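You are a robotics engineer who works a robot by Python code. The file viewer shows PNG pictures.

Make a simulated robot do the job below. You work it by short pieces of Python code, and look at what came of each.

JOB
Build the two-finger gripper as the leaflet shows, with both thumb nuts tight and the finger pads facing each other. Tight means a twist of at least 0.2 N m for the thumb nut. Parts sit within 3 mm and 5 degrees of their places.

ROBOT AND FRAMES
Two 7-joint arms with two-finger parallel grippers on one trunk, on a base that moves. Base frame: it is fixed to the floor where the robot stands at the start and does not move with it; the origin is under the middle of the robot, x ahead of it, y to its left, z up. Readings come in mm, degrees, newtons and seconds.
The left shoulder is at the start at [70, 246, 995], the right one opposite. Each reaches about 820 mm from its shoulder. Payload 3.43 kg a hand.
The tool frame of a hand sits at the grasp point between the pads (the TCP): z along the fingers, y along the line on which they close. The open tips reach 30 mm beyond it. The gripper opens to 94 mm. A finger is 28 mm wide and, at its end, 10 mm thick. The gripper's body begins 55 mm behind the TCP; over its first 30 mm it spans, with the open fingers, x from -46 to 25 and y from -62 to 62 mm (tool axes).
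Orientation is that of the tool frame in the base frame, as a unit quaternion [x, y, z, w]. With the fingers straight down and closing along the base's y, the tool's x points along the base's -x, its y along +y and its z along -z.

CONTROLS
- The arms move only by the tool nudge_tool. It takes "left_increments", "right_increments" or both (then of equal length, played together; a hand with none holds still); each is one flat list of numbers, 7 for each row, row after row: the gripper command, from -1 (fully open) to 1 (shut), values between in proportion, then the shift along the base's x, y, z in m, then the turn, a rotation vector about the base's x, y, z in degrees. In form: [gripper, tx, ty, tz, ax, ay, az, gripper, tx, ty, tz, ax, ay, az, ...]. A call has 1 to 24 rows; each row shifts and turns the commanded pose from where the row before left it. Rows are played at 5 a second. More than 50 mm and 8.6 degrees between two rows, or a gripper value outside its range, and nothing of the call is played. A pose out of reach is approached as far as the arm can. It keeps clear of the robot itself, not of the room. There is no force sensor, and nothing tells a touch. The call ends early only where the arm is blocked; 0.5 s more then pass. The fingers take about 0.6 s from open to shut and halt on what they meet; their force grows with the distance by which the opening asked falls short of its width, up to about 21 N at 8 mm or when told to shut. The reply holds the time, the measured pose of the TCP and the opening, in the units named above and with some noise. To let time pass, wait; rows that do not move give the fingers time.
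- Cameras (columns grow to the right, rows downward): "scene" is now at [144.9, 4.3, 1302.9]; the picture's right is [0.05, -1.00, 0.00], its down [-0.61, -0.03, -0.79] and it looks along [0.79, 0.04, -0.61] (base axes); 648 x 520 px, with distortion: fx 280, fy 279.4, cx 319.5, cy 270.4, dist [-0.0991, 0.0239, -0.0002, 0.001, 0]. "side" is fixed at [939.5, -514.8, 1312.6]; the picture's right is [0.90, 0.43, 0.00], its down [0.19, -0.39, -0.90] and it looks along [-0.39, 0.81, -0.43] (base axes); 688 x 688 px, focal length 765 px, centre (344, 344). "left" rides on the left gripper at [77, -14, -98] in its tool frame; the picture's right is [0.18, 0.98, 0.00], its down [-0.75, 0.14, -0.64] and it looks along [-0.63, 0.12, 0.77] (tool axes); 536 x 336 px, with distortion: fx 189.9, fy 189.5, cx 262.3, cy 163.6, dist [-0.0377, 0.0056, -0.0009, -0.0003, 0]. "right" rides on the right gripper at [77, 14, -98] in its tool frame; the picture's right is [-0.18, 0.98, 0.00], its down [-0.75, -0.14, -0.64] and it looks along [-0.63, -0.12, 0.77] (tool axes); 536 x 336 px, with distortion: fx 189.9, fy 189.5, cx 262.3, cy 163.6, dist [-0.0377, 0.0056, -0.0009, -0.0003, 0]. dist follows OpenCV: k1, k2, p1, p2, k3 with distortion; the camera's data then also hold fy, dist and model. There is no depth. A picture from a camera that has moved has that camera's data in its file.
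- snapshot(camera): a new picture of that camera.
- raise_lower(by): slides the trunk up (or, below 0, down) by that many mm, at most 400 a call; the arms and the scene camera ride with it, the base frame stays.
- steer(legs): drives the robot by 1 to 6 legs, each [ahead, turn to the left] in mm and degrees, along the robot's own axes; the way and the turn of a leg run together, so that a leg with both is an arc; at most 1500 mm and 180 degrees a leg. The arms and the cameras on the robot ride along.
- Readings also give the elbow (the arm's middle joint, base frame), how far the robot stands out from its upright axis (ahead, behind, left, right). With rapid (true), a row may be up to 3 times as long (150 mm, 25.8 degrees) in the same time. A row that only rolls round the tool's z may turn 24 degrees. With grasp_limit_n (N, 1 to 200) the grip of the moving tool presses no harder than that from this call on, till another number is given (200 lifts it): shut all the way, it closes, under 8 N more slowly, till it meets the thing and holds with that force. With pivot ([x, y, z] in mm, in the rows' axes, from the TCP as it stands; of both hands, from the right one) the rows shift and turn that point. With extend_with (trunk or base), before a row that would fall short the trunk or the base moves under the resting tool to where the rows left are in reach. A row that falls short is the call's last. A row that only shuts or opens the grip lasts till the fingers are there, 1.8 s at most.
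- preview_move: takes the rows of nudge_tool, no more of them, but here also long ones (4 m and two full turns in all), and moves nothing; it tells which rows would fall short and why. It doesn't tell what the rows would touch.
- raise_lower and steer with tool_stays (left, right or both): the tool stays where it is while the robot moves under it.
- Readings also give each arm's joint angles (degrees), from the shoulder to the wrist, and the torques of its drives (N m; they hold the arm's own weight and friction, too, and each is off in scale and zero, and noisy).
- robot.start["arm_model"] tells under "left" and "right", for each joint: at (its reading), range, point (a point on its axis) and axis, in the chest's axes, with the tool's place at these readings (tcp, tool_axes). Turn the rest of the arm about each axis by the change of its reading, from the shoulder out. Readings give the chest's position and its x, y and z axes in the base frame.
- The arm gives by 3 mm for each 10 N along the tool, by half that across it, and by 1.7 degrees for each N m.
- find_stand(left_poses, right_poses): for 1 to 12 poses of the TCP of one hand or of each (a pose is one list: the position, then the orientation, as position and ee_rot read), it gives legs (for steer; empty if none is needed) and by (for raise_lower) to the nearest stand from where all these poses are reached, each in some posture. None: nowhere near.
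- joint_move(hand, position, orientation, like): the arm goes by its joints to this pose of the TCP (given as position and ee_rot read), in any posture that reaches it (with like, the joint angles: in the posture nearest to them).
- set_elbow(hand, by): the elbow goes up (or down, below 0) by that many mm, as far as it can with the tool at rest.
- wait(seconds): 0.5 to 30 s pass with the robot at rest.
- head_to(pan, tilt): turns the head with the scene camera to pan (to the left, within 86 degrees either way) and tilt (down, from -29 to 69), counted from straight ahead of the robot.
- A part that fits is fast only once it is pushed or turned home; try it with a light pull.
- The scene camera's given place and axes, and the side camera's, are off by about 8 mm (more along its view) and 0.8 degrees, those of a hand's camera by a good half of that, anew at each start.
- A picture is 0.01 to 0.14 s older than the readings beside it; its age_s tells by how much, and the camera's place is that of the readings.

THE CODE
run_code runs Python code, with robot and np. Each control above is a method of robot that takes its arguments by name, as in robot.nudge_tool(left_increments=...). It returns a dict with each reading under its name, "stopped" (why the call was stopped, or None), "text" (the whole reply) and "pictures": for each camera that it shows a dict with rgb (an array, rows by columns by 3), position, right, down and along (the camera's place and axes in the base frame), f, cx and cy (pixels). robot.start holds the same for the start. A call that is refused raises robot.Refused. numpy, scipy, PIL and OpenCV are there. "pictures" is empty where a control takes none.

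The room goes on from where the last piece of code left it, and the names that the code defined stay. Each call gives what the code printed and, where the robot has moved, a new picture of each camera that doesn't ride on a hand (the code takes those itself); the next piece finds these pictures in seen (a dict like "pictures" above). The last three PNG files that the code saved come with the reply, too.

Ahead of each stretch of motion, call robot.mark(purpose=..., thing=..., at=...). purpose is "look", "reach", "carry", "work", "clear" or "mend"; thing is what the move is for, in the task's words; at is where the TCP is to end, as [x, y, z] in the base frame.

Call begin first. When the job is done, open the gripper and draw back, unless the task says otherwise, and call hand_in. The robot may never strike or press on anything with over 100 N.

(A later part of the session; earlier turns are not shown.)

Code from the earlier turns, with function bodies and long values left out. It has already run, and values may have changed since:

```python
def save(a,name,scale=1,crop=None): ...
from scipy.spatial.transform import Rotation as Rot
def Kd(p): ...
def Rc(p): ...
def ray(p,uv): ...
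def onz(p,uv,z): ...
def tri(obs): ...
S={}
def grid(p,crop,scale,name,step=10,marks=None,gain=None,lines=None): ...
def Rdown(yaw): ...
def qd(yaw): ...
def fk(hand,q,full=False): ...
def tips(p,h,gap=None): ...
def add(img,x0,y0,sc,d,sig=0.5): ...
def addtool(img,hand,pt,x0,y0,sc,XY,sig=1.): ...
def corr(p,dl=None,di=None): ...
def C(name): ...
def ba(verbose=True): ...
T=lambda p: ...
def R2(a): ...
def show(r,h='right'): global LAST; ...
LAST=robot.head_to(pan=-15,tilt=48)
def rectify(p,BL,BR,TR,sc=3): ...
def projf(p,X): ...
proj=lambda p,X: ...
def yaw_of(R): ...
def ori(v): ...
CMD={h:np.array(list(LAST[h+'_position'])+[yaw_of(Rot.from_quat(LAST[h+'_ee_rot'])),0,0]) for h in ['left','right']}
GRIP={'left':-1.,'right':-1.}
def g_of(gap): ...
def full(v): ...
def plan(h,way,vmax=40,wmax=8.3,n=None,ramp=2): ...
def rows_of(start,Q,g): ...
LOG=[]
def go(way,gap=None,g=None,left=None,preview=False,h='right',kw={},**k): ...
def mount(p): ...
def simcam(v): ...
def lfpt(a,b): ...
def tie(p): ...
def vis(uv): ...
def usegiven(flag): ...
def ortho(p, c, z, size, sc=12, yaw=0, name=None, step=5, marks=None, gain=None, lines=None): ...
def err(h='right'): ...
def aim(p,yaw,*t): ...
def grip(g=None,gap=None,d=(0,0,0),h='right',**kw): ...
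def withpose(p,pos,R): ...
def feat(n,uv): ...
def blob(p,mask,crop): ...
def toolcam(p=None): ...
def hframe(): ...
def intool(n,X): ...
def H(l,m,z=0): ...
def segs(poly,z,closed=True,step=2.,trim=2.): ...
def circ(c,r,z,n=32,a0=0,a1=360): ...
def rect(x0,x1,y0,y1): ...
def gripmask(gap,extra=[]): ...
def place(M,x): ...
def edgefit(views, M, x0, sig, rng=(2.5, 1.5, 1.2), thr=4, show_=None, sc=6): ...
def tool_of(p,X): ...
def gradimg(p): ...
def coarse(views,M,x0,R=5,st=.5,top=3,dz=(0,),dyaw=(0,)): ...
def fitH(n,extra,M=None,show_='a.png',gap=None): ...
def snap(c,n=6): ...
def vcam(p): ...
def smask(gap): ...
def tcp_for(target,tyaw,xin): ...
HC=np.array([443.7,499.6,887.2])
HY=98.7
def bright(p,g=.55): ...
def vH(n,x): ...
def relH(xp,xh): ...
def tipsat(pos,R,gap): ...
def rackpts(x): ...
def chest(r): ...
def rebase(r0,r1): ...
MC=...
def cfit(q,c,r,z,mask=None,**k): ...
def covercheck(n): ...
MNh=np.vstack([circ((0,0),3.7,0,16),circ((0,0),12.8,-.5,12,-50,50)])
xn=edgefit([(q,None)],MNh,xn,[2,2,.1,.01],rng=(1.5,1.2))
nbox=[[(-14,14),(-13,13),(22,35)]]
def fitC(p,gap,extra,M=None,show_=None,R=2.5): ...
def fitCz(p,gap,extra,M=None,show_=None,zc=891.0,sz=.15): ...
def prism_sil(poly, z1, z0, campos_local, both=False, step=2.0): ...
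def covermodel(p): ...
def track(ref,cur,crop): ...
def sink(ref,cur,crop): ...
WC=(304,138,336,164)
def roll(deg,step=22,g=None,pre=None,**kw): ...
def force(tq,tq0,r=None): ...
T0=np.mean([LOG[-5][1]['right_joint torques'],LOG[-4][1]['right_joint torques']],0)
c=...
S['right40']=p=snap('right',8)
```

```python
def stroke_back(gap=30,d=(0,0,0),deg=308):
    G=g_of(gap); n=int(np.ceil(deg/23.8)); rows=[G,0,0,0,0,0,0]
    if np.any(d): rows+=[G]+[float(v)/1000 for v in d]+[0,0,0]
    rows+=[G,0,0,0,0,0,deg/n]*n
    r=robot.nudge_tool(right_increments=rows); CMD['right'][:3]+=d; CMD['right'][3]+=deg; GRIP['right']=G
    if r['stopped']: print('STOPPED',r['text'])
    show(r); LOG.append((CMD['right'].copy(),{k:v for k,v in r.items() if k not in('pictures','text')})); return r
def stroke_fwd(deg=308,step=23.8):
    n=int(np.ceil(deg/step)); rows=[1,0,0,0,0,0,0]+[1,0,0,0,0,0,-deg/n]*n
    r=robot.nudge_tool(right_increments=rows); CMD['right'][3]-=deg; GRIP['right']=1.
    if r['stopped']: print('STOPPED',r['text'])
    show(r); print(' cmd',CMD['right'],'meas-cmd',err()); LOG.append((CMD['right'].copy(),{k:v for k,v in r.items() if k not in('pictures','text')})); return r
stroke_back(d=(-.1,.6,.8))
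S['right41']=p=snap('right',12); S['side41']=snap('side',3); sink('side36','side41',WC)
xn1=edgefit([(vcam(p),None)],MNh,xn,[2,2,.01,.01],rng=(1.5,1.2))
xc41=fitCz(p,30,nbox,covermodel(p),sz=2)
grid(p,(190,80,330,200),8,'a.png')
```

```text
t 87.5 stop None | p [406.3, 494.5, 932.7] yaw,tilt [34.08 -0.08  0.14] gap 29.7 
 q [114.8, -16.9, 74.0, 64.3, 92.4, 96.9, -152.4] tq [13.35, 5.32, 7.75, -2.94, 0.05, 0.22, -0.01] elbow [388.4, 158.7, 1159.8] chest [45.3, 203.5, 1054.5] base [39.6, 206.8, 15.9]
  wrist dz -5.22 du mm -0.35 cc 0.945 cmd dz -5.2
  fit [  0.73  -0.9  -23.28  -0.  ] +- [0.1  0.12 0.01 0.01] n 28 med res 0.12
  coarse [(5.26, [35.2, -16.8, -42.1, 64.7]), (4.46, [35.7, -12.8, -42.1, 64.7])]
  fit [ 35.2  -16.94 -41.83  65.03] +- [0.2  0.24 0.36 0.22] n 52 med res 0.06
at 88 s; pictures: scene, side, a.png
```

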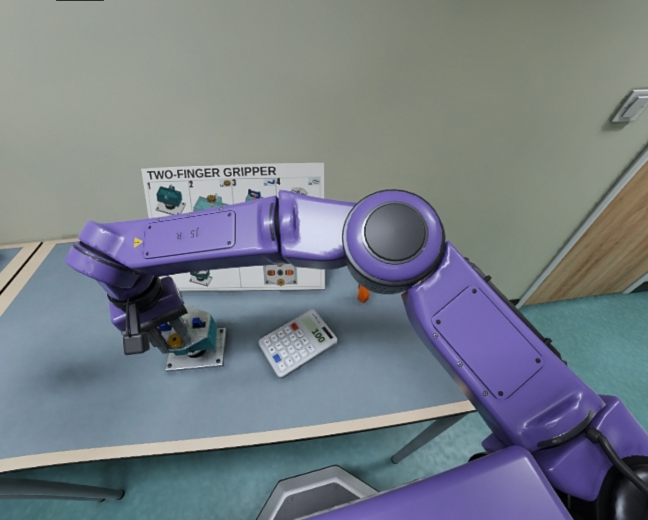

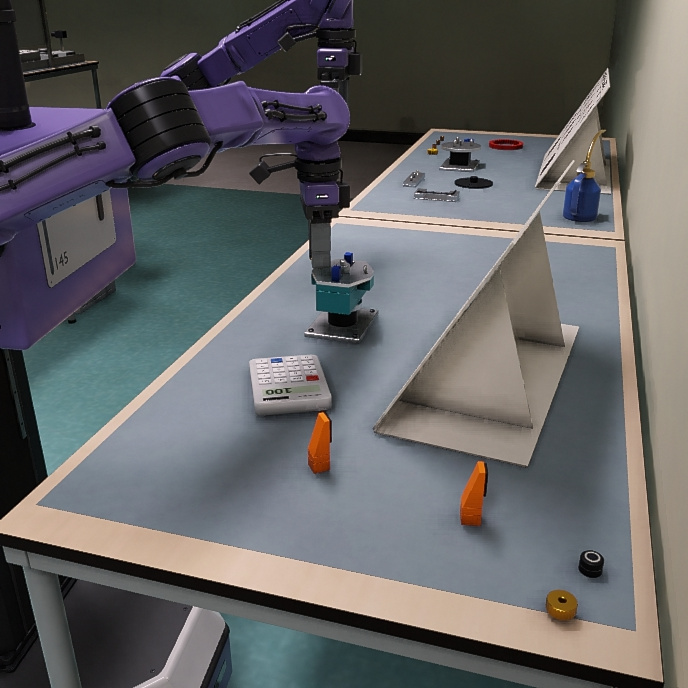

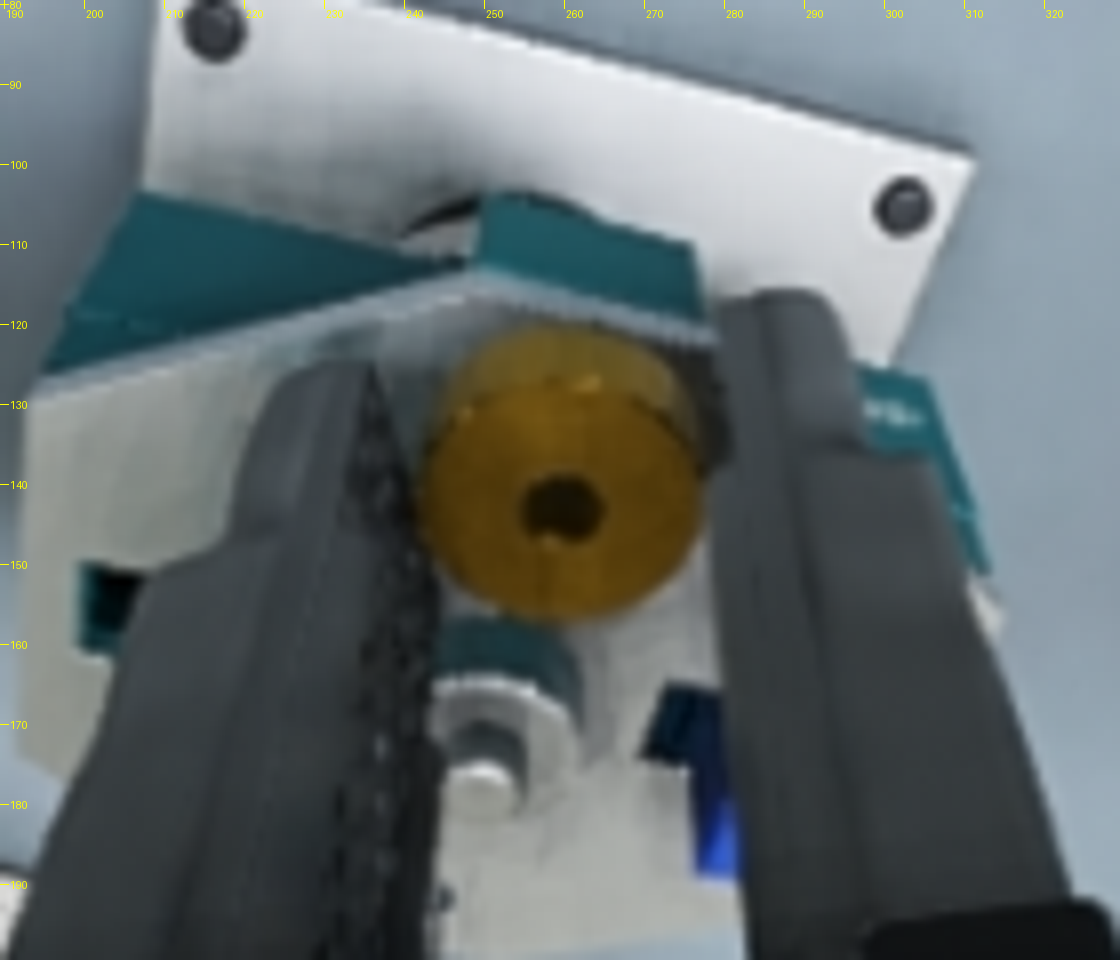

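```python
def nutheight(n,gap):
    p=S[n]; q=vcam(p); import io,contextlib
    with contextlib.redirect_stdout(io.StringIO()):
        xc=fitCz(p,gap,nbox,covermodel(p),sz=2); a=edgefit([(q,None)],MNh,[.3,-.2,-23.5,0],[2,2,.01,.01],rng=(2,1.5,1.2))
    hole=xc[:2]+R2(xc[3])@[0,MSIDE*37]
    o=q['position']; v=a[:3]-o; e=v[:2]/np.linalg.norm(v[:2]); s=((hole-o[:2])@e)/(v[:2]@e); X=o+v*s
    print(n,'cover z',xc[2].round(2),'hole',hole,'nut',a[:2],'nut top above cover',(X[2]-xc[2]).round(2))
MSIDE=1
for n,g in [('right35',24.6),('right36',24.6),('right37',24.6),('right38',24.6),('right41',30)]: nutheight(n,g)
d=R2(34)@[.2,-.6]
go([CMD['right'][:4]+[d[0],d[1],0,0]]) if False else None
def stroke_fwd(deg=308,step=23.8,d=(0,0,0)):
    n=int(np.ceil(deg/step)); rows=[]
    if np.any(d): rows+=[GRIP['right']]+[float(v)/1000 for v in d]+[0,0,0]
    rows+=[1,0,0,0,0,0,0]+[1,0,0,0,0,0,-deg/n]*n
    r=robot.nudge_tool(right_increments=rows); CMD['right'][3]-=deg; CMD['right'][:3]+=d; GRIP['right']=1.
    if r['stopped']: print('STOPPED',r['text'])
    show(r); print(' cmd',CMD['right'],'meas-cmd',err()); LOG.append((CMD['right'].copy(),{k:v for k,v in r.items() if k not in('pictures','text')})); return r
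stroke_fwd(d=(d[0],d[1],0))
S['side42']=snap('side',3); sink('side40','side42',WC); print('nut shift px',track(S['side40'],S['side42'],(309,254,320,270)),force(LAST['right_joint torques'],T0))
S['right42']=p=snap('right',8); edgefit([(vcam(p),None)],MNh,xn,[2,2,.01,.01],rng=(1.5,1.2))
grid(p,(190,80,330,200),8,'a.png'); grid(S['side42'],(295,230,385,320),10,'b.png',10)
```

```text
right35 cover z -53.43 hole [ 2.66 -0.72] nut [ 0.4  -0.15] nut top above cover 26.39
right36 cover z -46.99 hole [ 1.67 -0.86] nut [ 0.47 -0.24] nut top above cover 21.52
right37 cover z -43.37 hole [ 1.17 -0.5 ] nut [ 0.49 -0.19] nut top above cover 18.77
right38 cover z -42.72 hole [ 1.13 -0.85] nut [0.42 0.01] nut top above cover 17.91
right41 cover z -41.83 hole [ 1.66 -1.32] nut [ 0.88 -0.94] nut top above cover 17.05
t 91.3 stop None | p [407.6, 493.7, 932.0] yaw,tilt [85.87  0.01 -0.16] gap 24.9 
 q [120.5, -19.1, 67.0, 64.0, 104.3, 91.7, 154.6] tq [14.4, 7.98, 7.18, -4.08, -0.08, -0.02, 0.16] elbow [371.4, 165.7, 1178.6] chest [45.1, 204.4, 1055.7] base [39.6, 206.8, 15.9]
 cmd [ 407.58  493.02  933.5  -274.      0.      0.  ] meas-cmd [ 0.02  0.68 -1.5 ]
  wrist dz -1.02 du mm 0.4 cc 0.927 cmd dz 0.8
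nut shift px (array([-0.23,  0.46]), 0.9570688882555424) [1.13 0.56 2.81]
  fit [  0.55  -0.32 -23.28  -0.  ] +- [0.09 0.12 0.01 0.01] n 26 med res 0.13
at 91 s; pictures: scene, side, a.png, b.png
```

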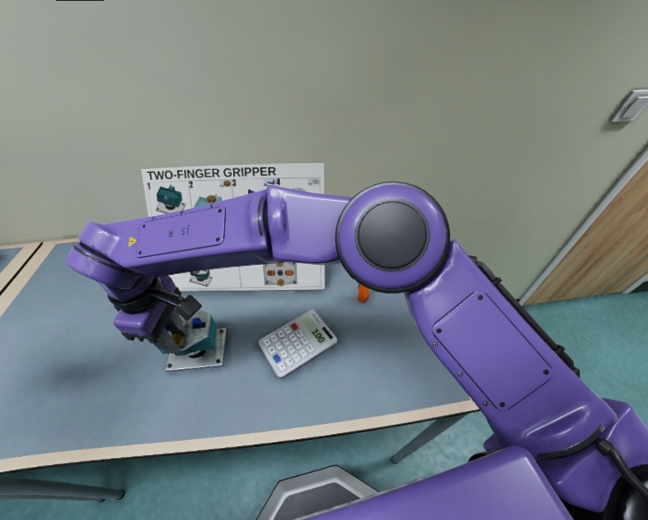

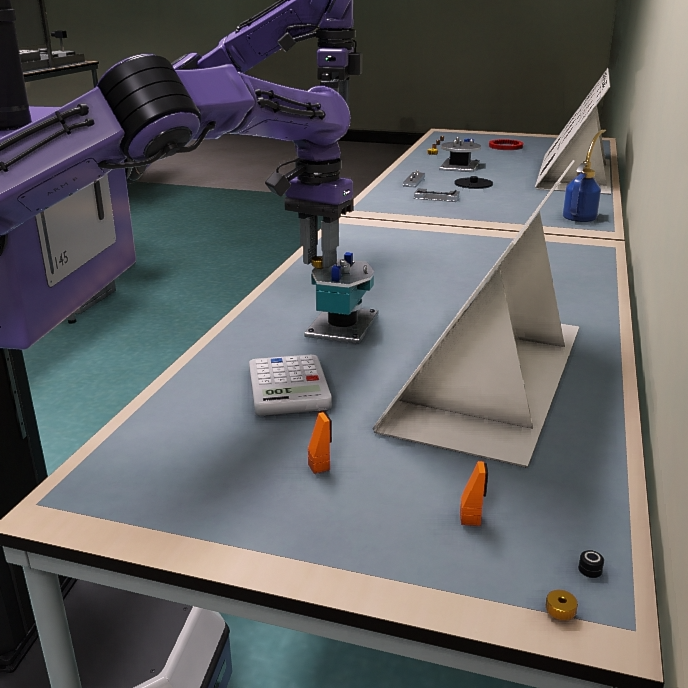

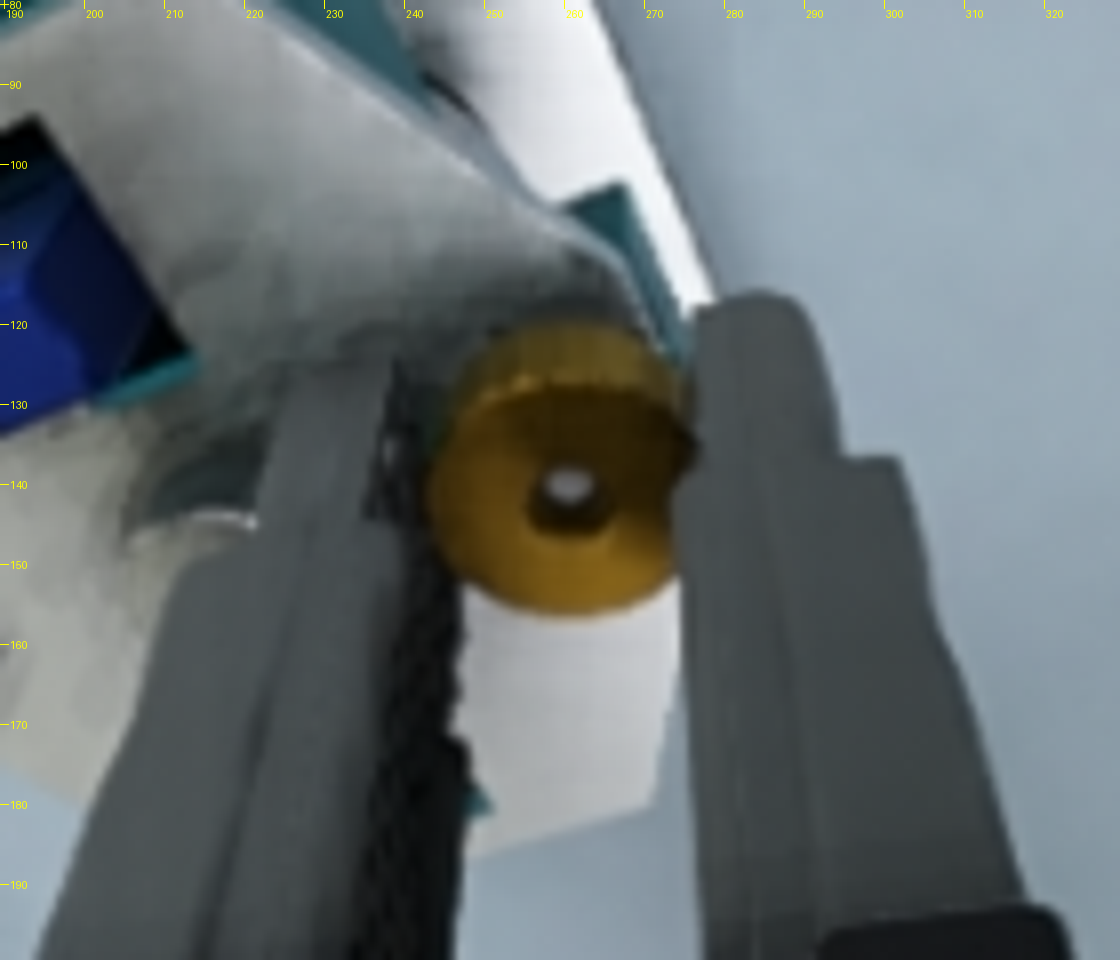

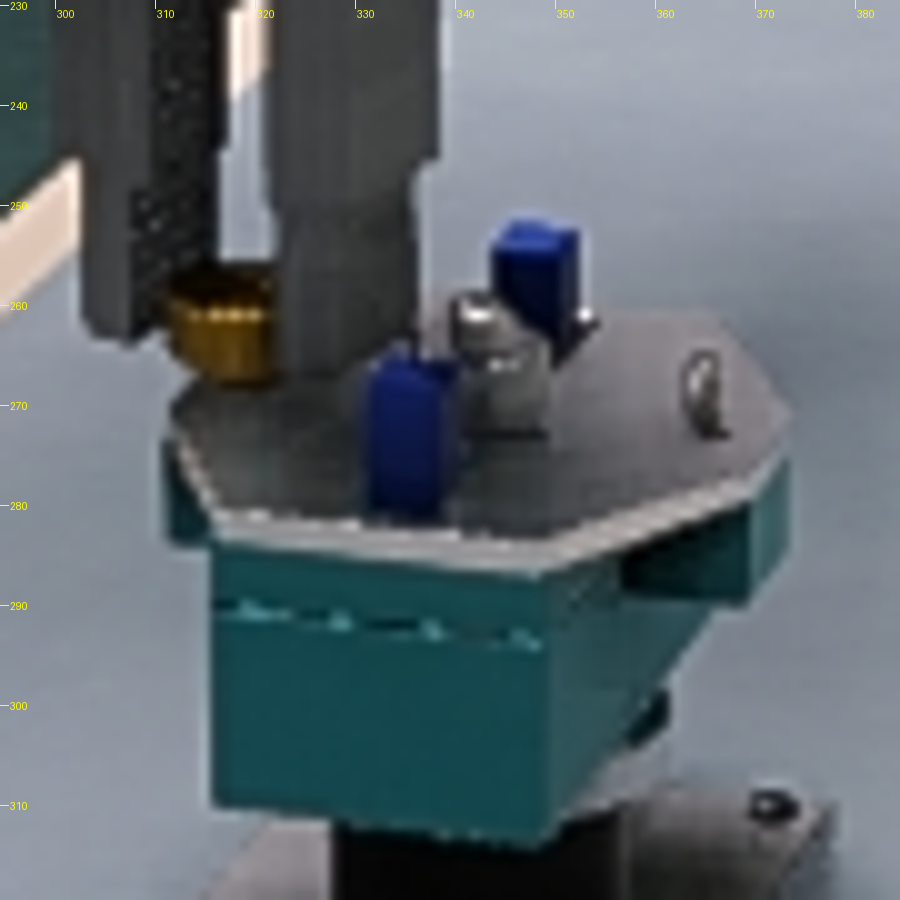

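```python
import io,contextlib
def axisfit(q,xc,r,z,mask=None,show_=None,**k):
    return edgefit([(q,mask)],circ((0,0),r,0,32,**k),[xc[0],xc[1],xc[2]+z,0],[.01,.01,3,.01],rng=(2,1.5,1.2),show_=show_)[2]-xc[2]
for n,g in [('right23',36),('right30',30),('right25',21.2)]:
    p=S[n]; q=vcam(p)
    with contextlib.redirect_stdout(io.StringIO()):
        x0=[0,0,-32.5,180] if n!='right30' else np.r_[R2(-yaw_of(p['right_R']))@(HC[:2]-p['right_p'][:2]),891-p['right_p'][2],HY-yaw_of(p['right_R'])]
        v=[(q,gripmask(g))]; xc=edgefit(v,MC,coarse(v,MC,x0,R=2),[2,2,1,1],rng=(1.5,1.2))
        a=axisfit(q,xc,10.8,11,show_='a.png' if n=='right23' else None); b=axisfit(q,xc,4.8,17,show_='b.png' if n=='right23' else None)
    print(n,xc,'boss',a,'stub',b)
```

```text
right23 [  0.02  -0.16 -32.91 180.  ] boss 11.114732701223343 stub 17.42489421614971
right30 [-13.94   1.62 -82.25 176.28] boss 9.379178267459011 stub 12.684601514914249
right25 [  0.25  -0.4  -33.16 179.85] boss 11.33188083322321 stub 17.197696284039864
at 91 s; pictures: a.png, b.png
```

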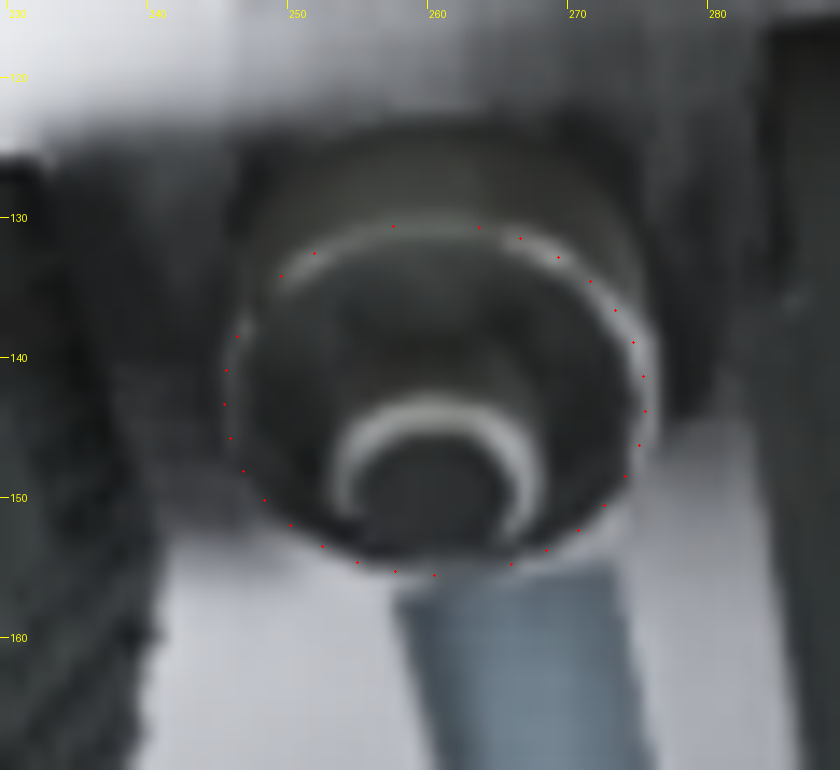

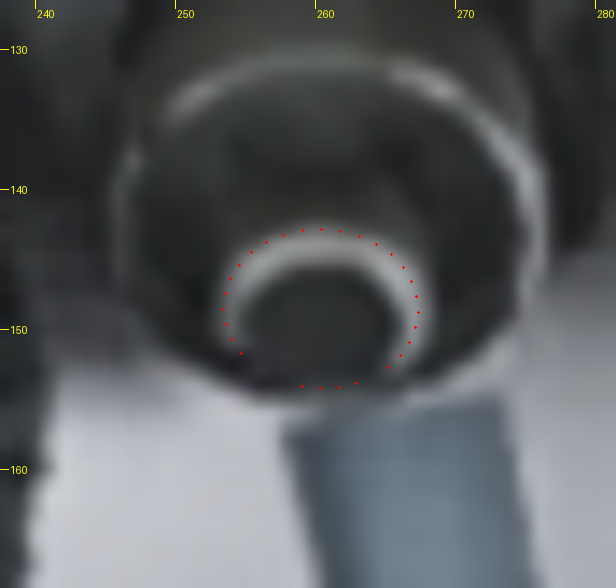

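```python
def cycle(n,up=1.5,down=1.5,deg=308,gap=30,dxy=(0,0)):
    stroke_back(gap=gap,d=(0,0,up),deg=deg)
    S[f'right{n}']=p=snap('right',8); nutheight(f'right{n}',gap)
    stroke_fwd(deg=deg,d=(dxy[0],dxy[1],-down))
    S[f'side{n}']=snap('side',3); print('F',force(LAST['right_joint torques'],T0))
    S[f'right{n}e']=p=snap('right',8); edgefit([(vcam(p),None)],MNh,xn,[2,2,.01,.01],rng=(1.5,1.2))
    grid(p,(190,80,330,200),7,'a.png'); grid(S[f'side{n}'],(295,230,385,320),10,'b.png',10)
cycle(43)
print('nut shift px',track(S['side42'],S['side43'],(309,254,320,270)))
```

```text
t 95.0 stop None | p [408.2, 493.8, 933.9] yaw,tilt [33.97 -0.11  0.03] gap 29.9 
 q [114.5, -16.8, 74.3, 64.4, 91.7, 97.3, -152.5] tq [13.6, 6.37, 7.73, -2.26, 0.03, 0.06, -0.05] elbow [386.8, 160.7, 1158.5] chest [44.9, 204.4, 1056.2] base [39.6, 206.8, 15.9]
right43 cover z -43.33 hole [ 1.28 -0.  ] nut [-1.17  0.44] nut top above cover 15.98
t 99.0 stop None | p [406.5, 493.8, 933.1] yaw,tilt [85.87 -0.07 -0.25] gap 25.3 
 q [120.9, -19.0, 67.2, 64.1, 104.3, 92.0, 154.6] tq [12.68, 7.82, 7.72, -2.77, 0.24, 0.67, 0.12] elbow [370.3, 163.3, 1180.6] chest [45.9, 204.1, 1055.0] base [39.6, 206.8, 15.9]
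 cmd [ 407.58  493.02  933.5  -274.      0.      0.  ] meas-cmd [-1.08  0.78 -0.4 ]
F [-0.68 -2.33  1.2 ]
  fit [ -0.89  -0.07 -23.28  -0.  ] +- [0.08 0.11 0.01 0.01] n 25 med res 0.09
nut shift px (array([-0.18,  0.19]), 0.9162607749135839)
at 99 s; pictures: scene, side, a.png, b.png
```

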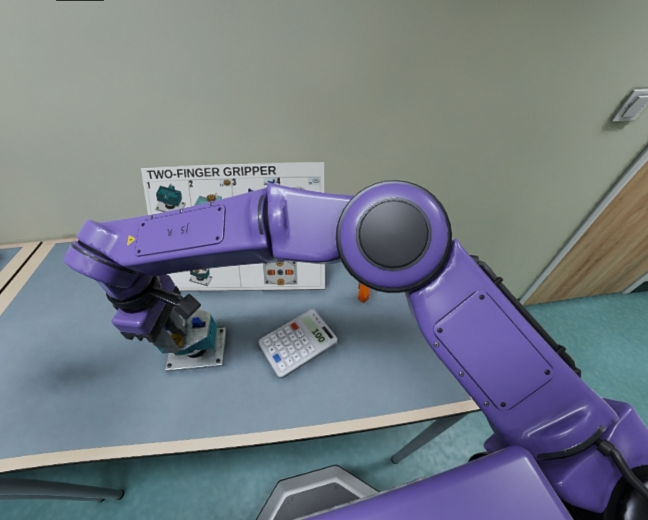

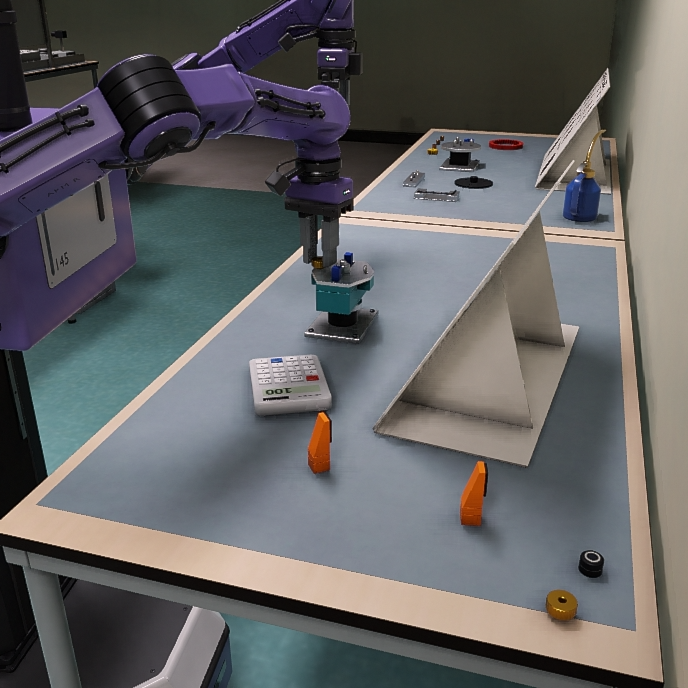

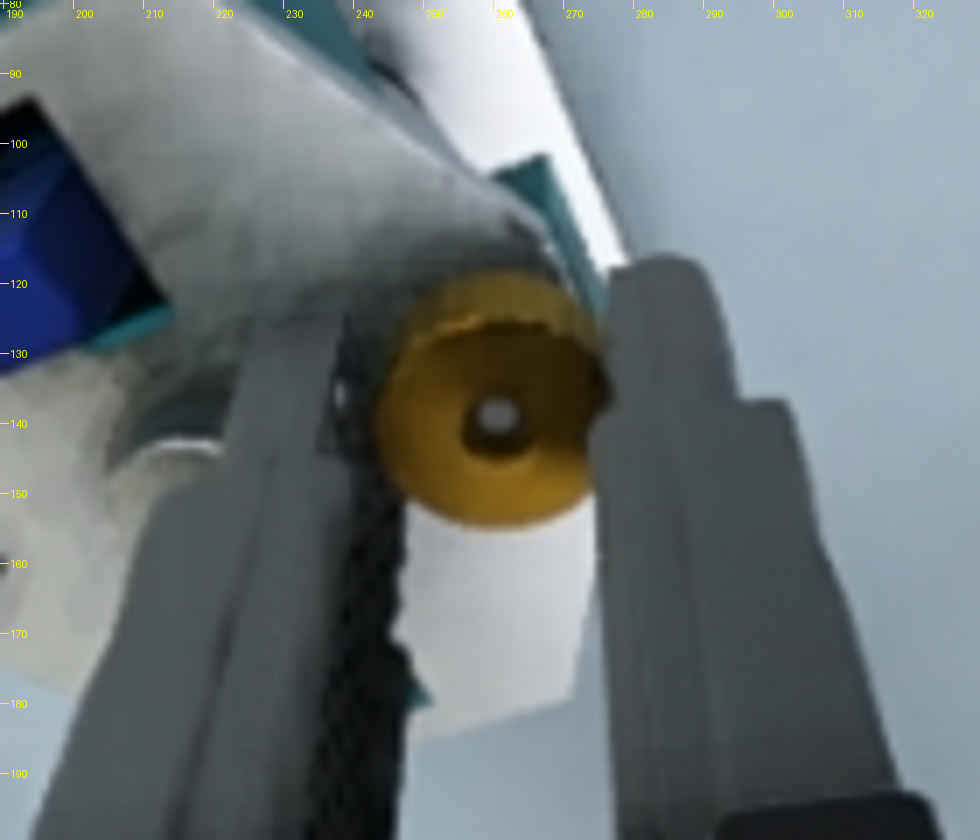

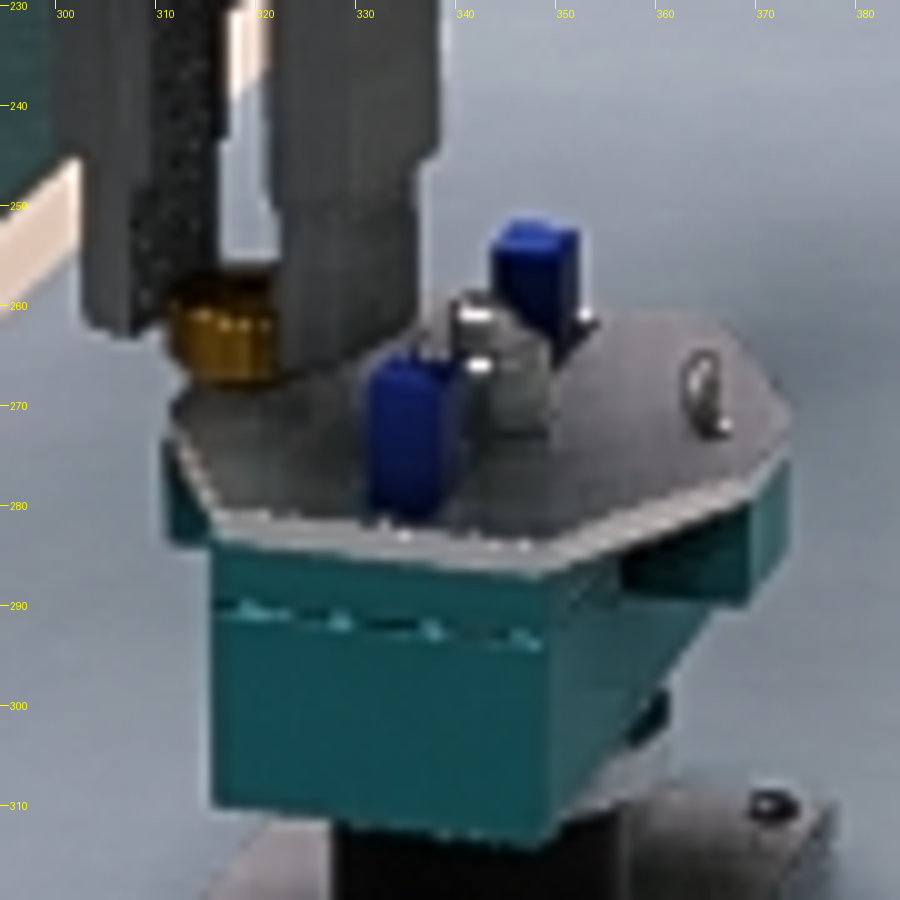

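```python
def lag(): 
    return (yaw_of(Rot.from_quat(LAST['right_ee_rot']))-CMD['right'][3]+180)%360-180
def cycle2(n,up=1.5,down=1.5,deg=308,gap=30,dxy=(0,0),parts=(95,95,118),lim=.26):
    stroke_back(gap=gap,d=(0,0,up),deg=deg)
    S[f'right{n}']=p=snap('right',8); nutheight(f'right{n}',gap)
    for i,a in enumerate(parts):
        if i==0: stroke_fwd(deg=a,d=(dxy[0],dxy[1],-down))
        else: roll(-a,step=23.8)
        t7=LAST['right_joint torques'][6]; print('   >>> t7',t7,'lag',round(lag(),2))
        if t7>lim: break
    S[f'side{n}']=snap('side',3); print('F',force(LAST['right_joint torques'],T0))
    S[f'right{n}e']=p=snap('right',8); edgefit([(vcam(p),None)],MNh,xn-[1,0,0,0],[2,2,.01,.01],rng=(2,1.5,1.2))
    grid(p,(190,80,330,200),7,'a.png'); grid(S[f'side{n}'],(295,230,385,320),10,'b.png',10)
cycle2(44,up=1.2,down=2.2)
```

```text
t 102.6 stop None | p [407.1, 493.3, 934.7] yaw,tilt [34.19  0.   -0.  ] gap 30.1 
 q [114.7, -16.8, 74.2, 64.1, 92.1, 97.4, -153.0] tq [13.26, 4.99, 7.31, -2.61, 0.02, 0.19, 0.03] elbow [388.1, 162.4, 1159.9] chest [44.1, 202.9, 1054.9] base [39.6, 206.8, 15.9]
right44 cover z -42.65 hole [ 1.1  -0.02] nut [-1.47  0.59] nut top above cover 15.04
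t 104.4 stop None | p [406.0, 494.4, 932.9] yaw,tilt [-61.18  -0.06   0.1 ] gap 25.1 
 q [115.4, -17.0, 73.2, 64.4, 93.7, 96.2, -57.3] tq [12.75, 6.1, 6.92, -2.85, 0.13, 0.66, 0.09] elbow [384.8, 162.1, 1162.1] chest [44.1, 203.3, 1055.0] base [39.6, 206.8, 15.9]
 cmd [407.58 493.02 932.5  -61.     0.     0.  ] meas-cmd [-1.58  1.38  0.4 ]
   >>> t7 0.09 lag -0.18
t 105.7 stop None | p [407.0, 493.8, 931.9] yaw,tilt [-156.1    -0.2     0.16] gap 25.1 
 q [117.6, -17.7, 70.7, 64.5, 98.0, 94.1, 37.5] tq [13.08, 6.36, 6.72, -2.37, 0.05, 0.6, 0.15] elbow [380.0, 163.6, 1167.7] chest [44.1, 203.2, 1054.9] base [39.6, 206.8, 15.9]
 cmd [ 407.58  493.02  932.5  -156.      0.      0.  ] meas-cmd [-0.58  0.78 -0.6 ]
   >>> t7 0.15 lag -0.1
t 107.3 stop None | p [407.0, 493.8, 932.7] yaw,tilt [85.87  0.01 -0.32] gap 24.7 
 q [120.2, -18.9, 67.5, 64.0, 103.4, 92.3, 154.5] tq [12.99, 7.19, 7.06, -3.23, 0.02, 0.11, 0.12] elbow [375.5, 168.3, 1180.4] chest [44.0, 202.8, 1055.1] base [39.6, 206.8, 15.9]
 cmd [ 407.58  493.02  932.5  -274.      0.      0.  ] meas-cmd [-0.58  0.78  0.2 ]
   >>> t7 0.12 lag -0.13
F [ 0.54  0.23 -0.07]
  fit [  0.01  -0.11 -23.28  -0.  ] +- [0.09 0.11 0.01 0.01] n 25 med res 0.09
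at 107 s; pictures: scene, side, a.png, b.png
```

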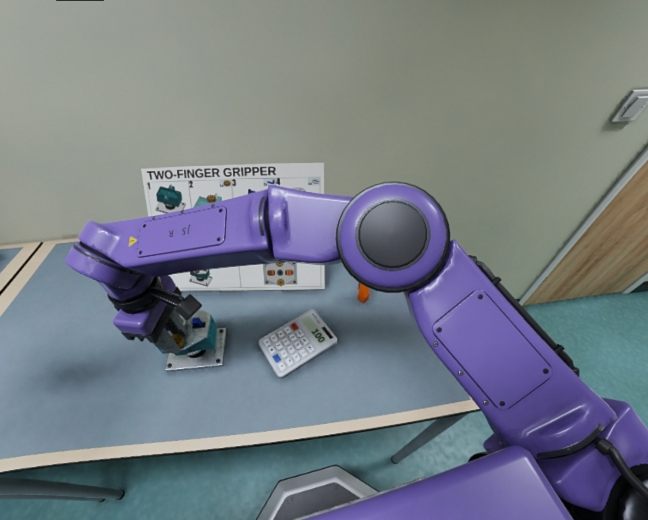

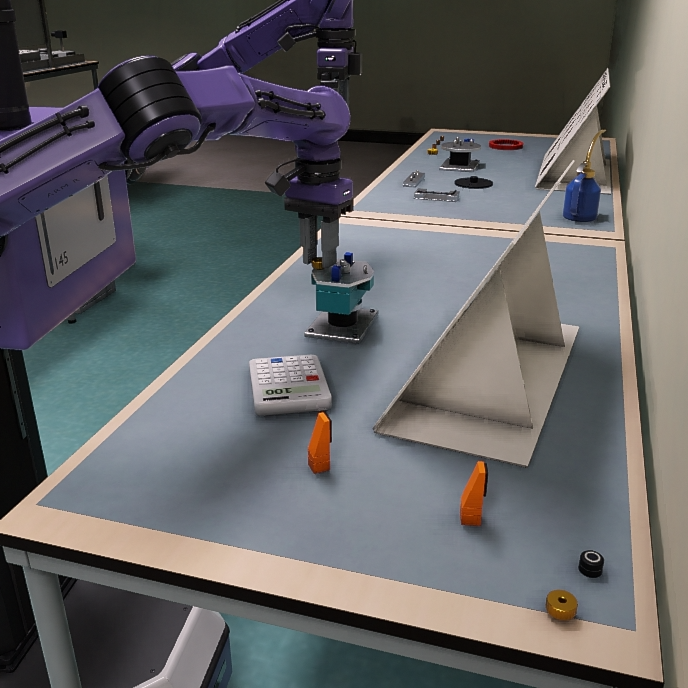

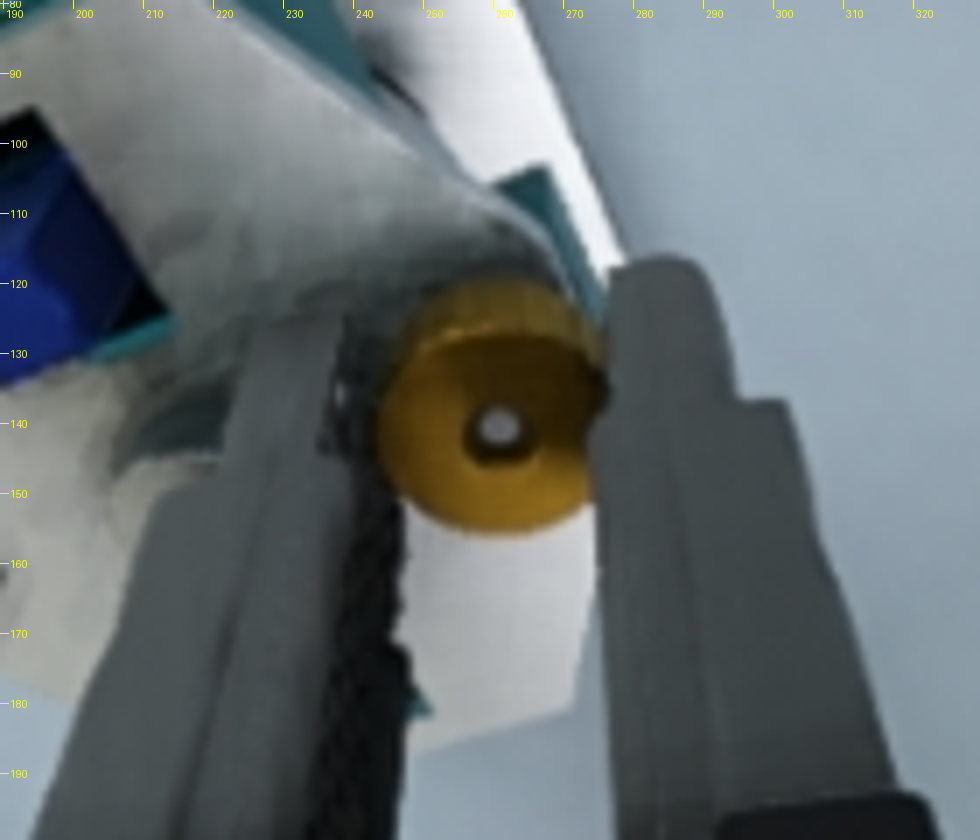

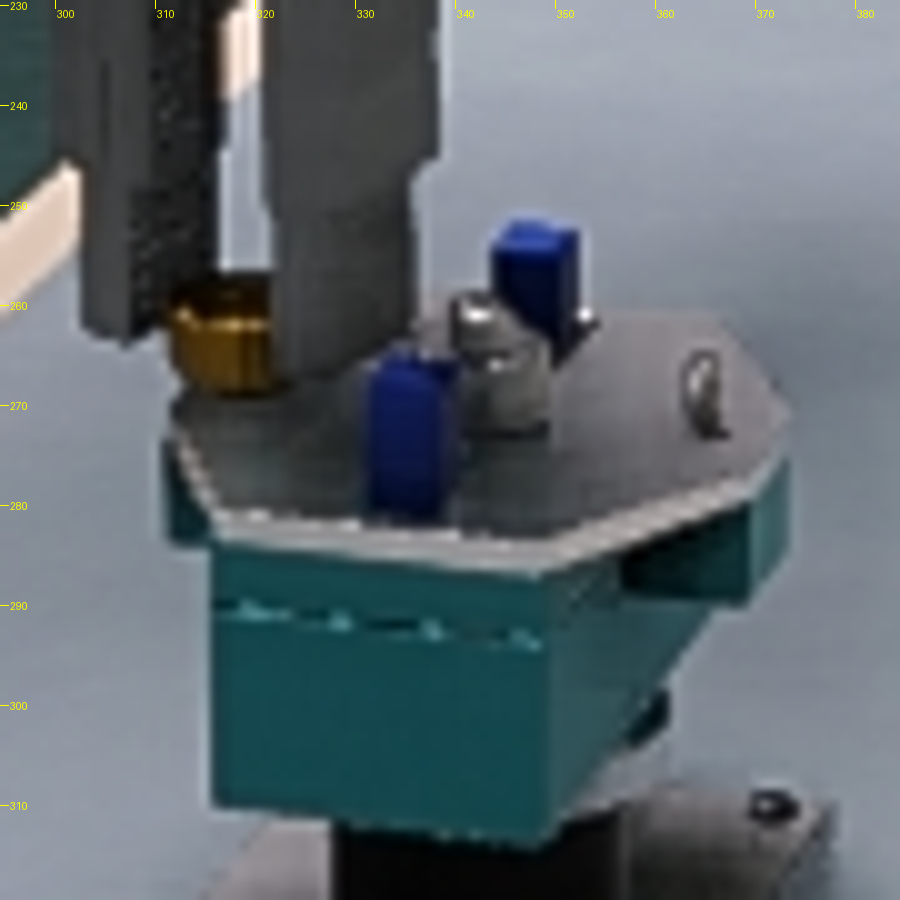

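```python
cycle2(45,up=2.0,down=2.4)
```

```text
t 111.0 stop None | p [407.2, 493.1, 934.1] yaw,tilt [34.08  0.   -0.  ] gap 30.2 
 q [114.4, -16.7, 74.6, 64.2, 91.3, 97.8, -152.7] tq [12.85, 5.44, 7.52, -2.59, 0.03, 0.24, 0.06] elbow [388.3, 157.5, 1157.0] chest [44.1, 202.9, 1055.1] base [39.6, 206.8, 15.9]
right45 cover z -43.43 hole [1.57 0.02] nut [-1.67 -0.09] nut top above cover 15.05
t 113.0 stop None | p [406.4, 494.3, 932.5] yaw,tilt [-61.44   0.16  -0.04] gap 24.3 
 q [115.9, -17.3, 72.5, 64.0, 94.8, 96.0, -57.5] tq [13.79, 5.22, 6.99, -2.78, 0.09, 0.07, 0.04] elbow [385.5, 161.2, 1162.5] chest [43.9, 202.8, 1055.2] base [39.6, 206.8, 15.9]
 cmd [407.58 493.02 932.1  -61.     0.     0.  ] meas-cmd [-1.18  1.28  0.4 ]
   >>> t7 0.04 lag -0.44
t 114.3 stop None | p [406.4, 494.2, 932.2] yaw,tilt [-156.1     0.05    0.22] gap 24.3 
 q [117.4, -17.6, 71.0, 64.3, 97.7, 94.4, 37.2] tq [13.03, 6.02, 7.54, -3.15, -0.01, 0.02, 0.16] elbow [380.7, 161.6, 1170.7] chest [43.7, 202.5, 1054.5] base [39.6, 206.8, 15.9]
 cmd [ 407.58  493.02  932.1  -156.      0.      0.  ] meas-cmd [-1.18  1.18  0.1 ]
   >>> t7 0.16 lag -0.1
t 115.7 stop None | p [406.3, 492.8, 932.4] yaw,tilt [86.27 -0.25  0.07] gap 25.3 
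 q [120.3, -18.4, 67.9, 64.7, 102.9, 92.0, 154.7] tq [13.41, 7.34, 6.72, -3.21, 0.11, 0.29, 0.41] elbow [377.5, 163.7, 1179.4] chest [45.5, 204.0, 1053.8] base [39.6, 206.8, 15.9]
 cmd [ 407.58  493.02  932.1  -274.      0.      0.  ] meas-cmd [-1.28 -0.22  0.3 ]
   >>> t7 0.41 lag 0.27
F [ 0.2  -0.78  0.72]
  fit [ -0.33   0.12 -23.28  -0.  ] +- [0.09 0.11 0.01 0.01] n 25 med res 0.09
at 116 s; pictures: scene, side, a.png, b.png
```

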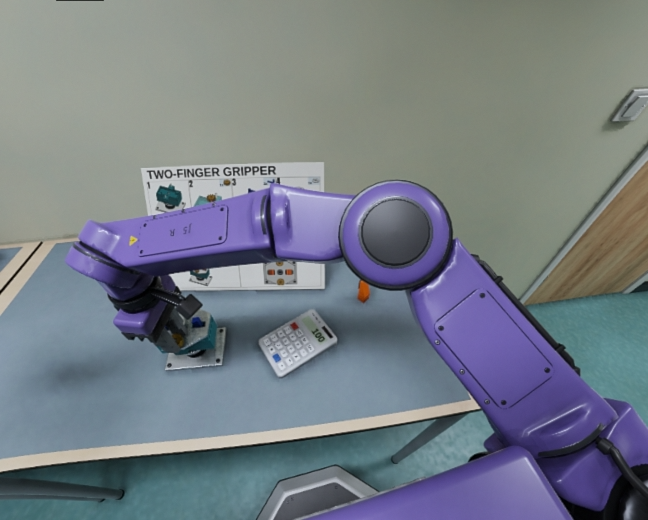

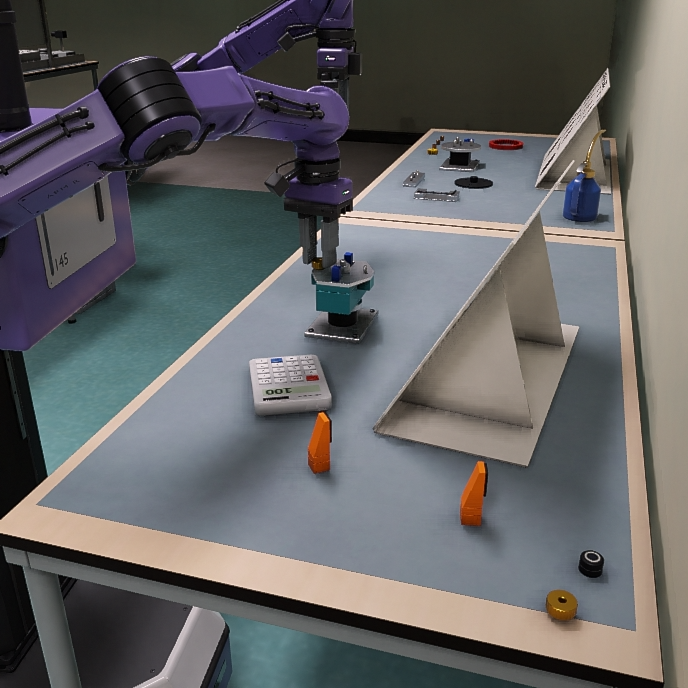

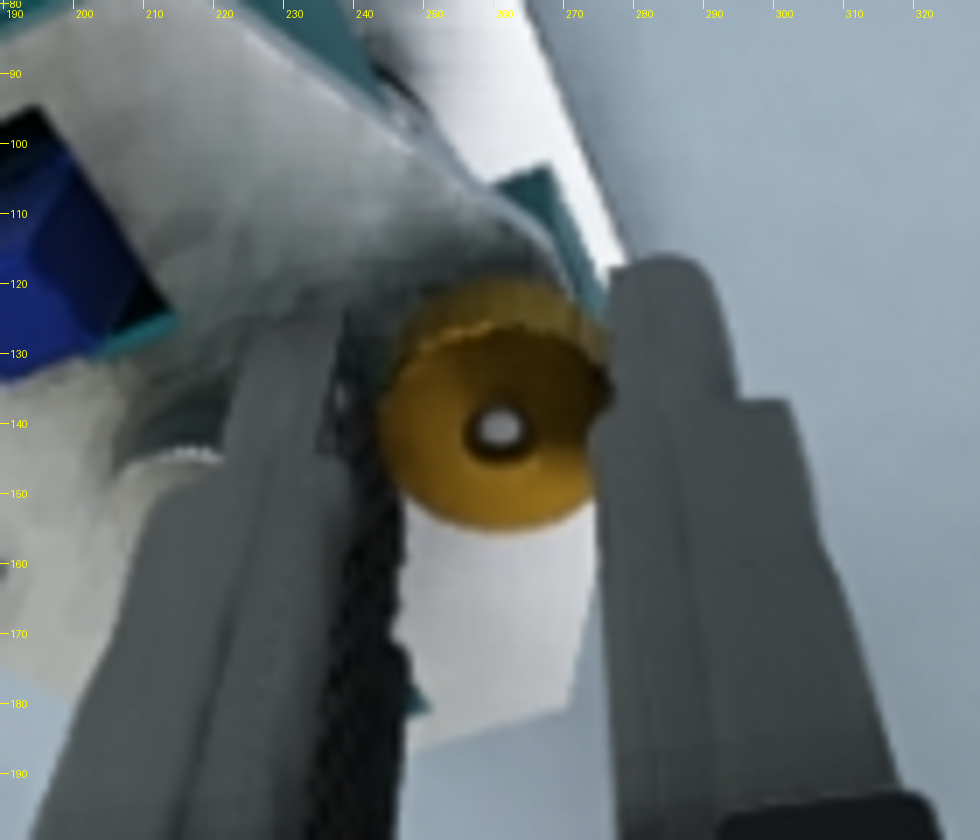

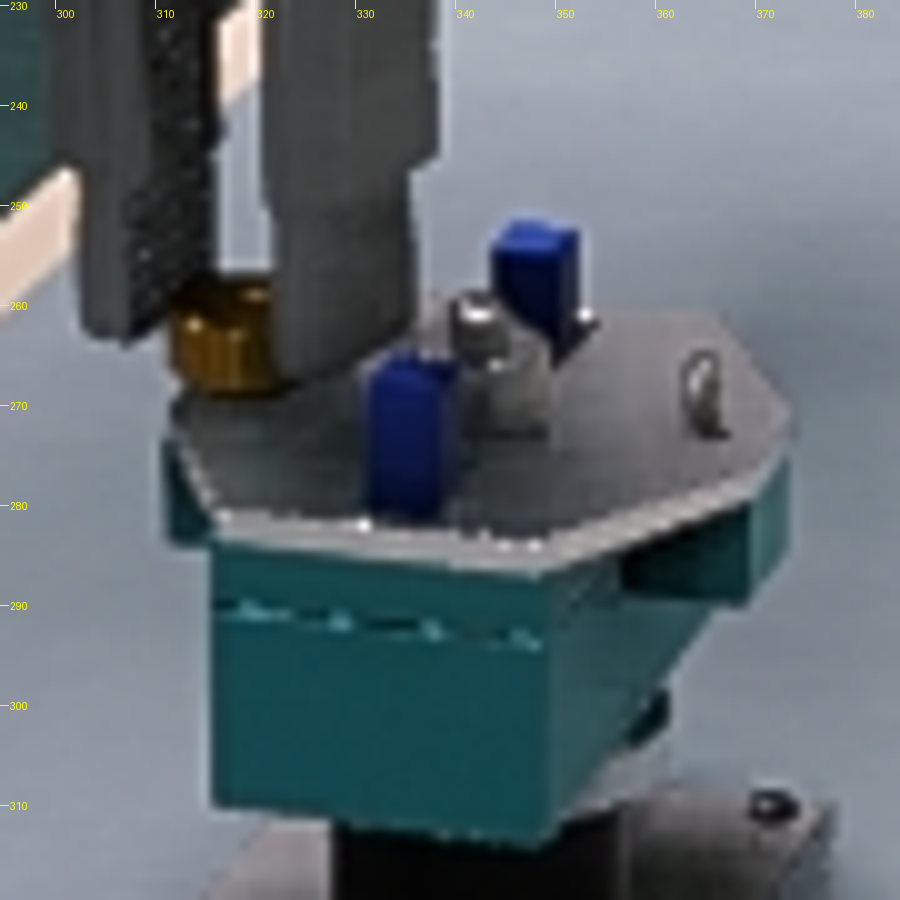

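```python
import inspect
for c,r in LOG[-22:]:
    print(r['clock'], c[2].round(1), c[3].round(0), r['right_finger_gap'], r['right_joint angles'][6], r['right_joint torques'][6], round((yaw_of(Rot.from_quat(r['right_ee_rot']))-c[3]+180)%360-180,2))
robot.mark(purpose='work', thing='thumb nut 1', at=[407.6,493.0,932.1])
roll(-9,step=9); print('t7',LAST['right_joint torques'][6],'lag',lag())
S['right46']=p=snap('right',8); edgefit([(vcam(p),None)],MNh,xn-[1,0,0,0],[2,2,.01,.01],rng=(2,1.5,1.2))
grid(p,(190,80,330,200),7,'a.png')
print(p.keys())
```

```text
70.3 862.0 -25.0 42.0 -146.5 0.08 -0.18
71.5 837.2 -25.0 36.2 -144.5 0.09 -0.18
72.1 837.2 -25.0 24.6 -144.7 0.14 -0.18
76.1 972.0 34.0 24.6 -156.9 0.11 -0.17
77.3 943.7 34.0 24.6 -153.5 0.13 -0.17
78.5 938.7 34.0 24.6 -153.0 0.09 -0.17
79.4 934.7 34.0 24.6 -152.7 0.06 -0.17
80.1 932.7 34.0 24.6 -152.5 0.09 -0.17
81.2 932.7 -32.0 24.6 -86.3 0.13 -0.05
84.0 932.7 -274.0 24.7 154.5 0.08 -0.13
87.5 933.5 34.0 29.7 -152.4 -0.01 0.08
91.3 933.5 -274.0 24.9 154.6 0.16 -0.13
95.0 935.0 34.0 29.9 -152.5 -0.05 -0.03
99.0 933.5 -274.0 25.3 154.6 0.12 -0.13
102.6 934.7 34.0 30.1 -153.0 0.03 0.19
104.4 932.5 -61.0 25.1 -57.3 0.09 -0.18
105.7 932.5 -156.0 25.1 37.5 0.15 -0.1
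107.3 932.5 -274.0 24.7 154.5 0.12 -0.13
111.0 934.5 34.0 30.2 -152.7 0.06 0.08
113.0 932.1 -61.0 24.3 -57.5 0.04 -0.44
114.3 932.1 -156.0 24.3 37.2 0.16 -0.1
115.7 932.1 -274.0 25.3 154.7 0.41 0.27
t 116.4 stop None | p [406.2, 493.2, 932.3] yaw,tilt [77.09 -0.3  -0.2 ] gap 25.3 
 q [120.5, -18.7, 67.6, 64.5, 103.3, 92.0, 163.8] tq [13.1, 6.45, 6.55, -3.19, 0.13, 0.34, 0.28] elbow [371.7, 162.9, 1178.4] chest [45.5, 204.0, 1053.8] base [39.6, 206.8, 15.9]
 cmd [ 407.58  493.02  932.1  -283.      0.      0.  ] meas-cmd [-1.38  0.18  0.2 ]
t7 0.28 lag 0.08655536414755716
  fit [ -0.67   0.04 -23.28  -0.  ] +- [0.09 0.12 0.01 0.01] n 24 med res 0.13
dict_keys(['position', 'right', 'down', 'along', 'f', 'cx', 'cy', 'fy', 'dist', 'model', 'age_s', 'rgb', 'cam', 'left_p', 'left_R', 'left_gap', 'right_p', 'right_R', 'right_gap', 'pos_sd', 'pix_sd', 'cmd', 'read_p', 'read_R', 'given'])
at 116 s; pictures: scene, side, a.png
```

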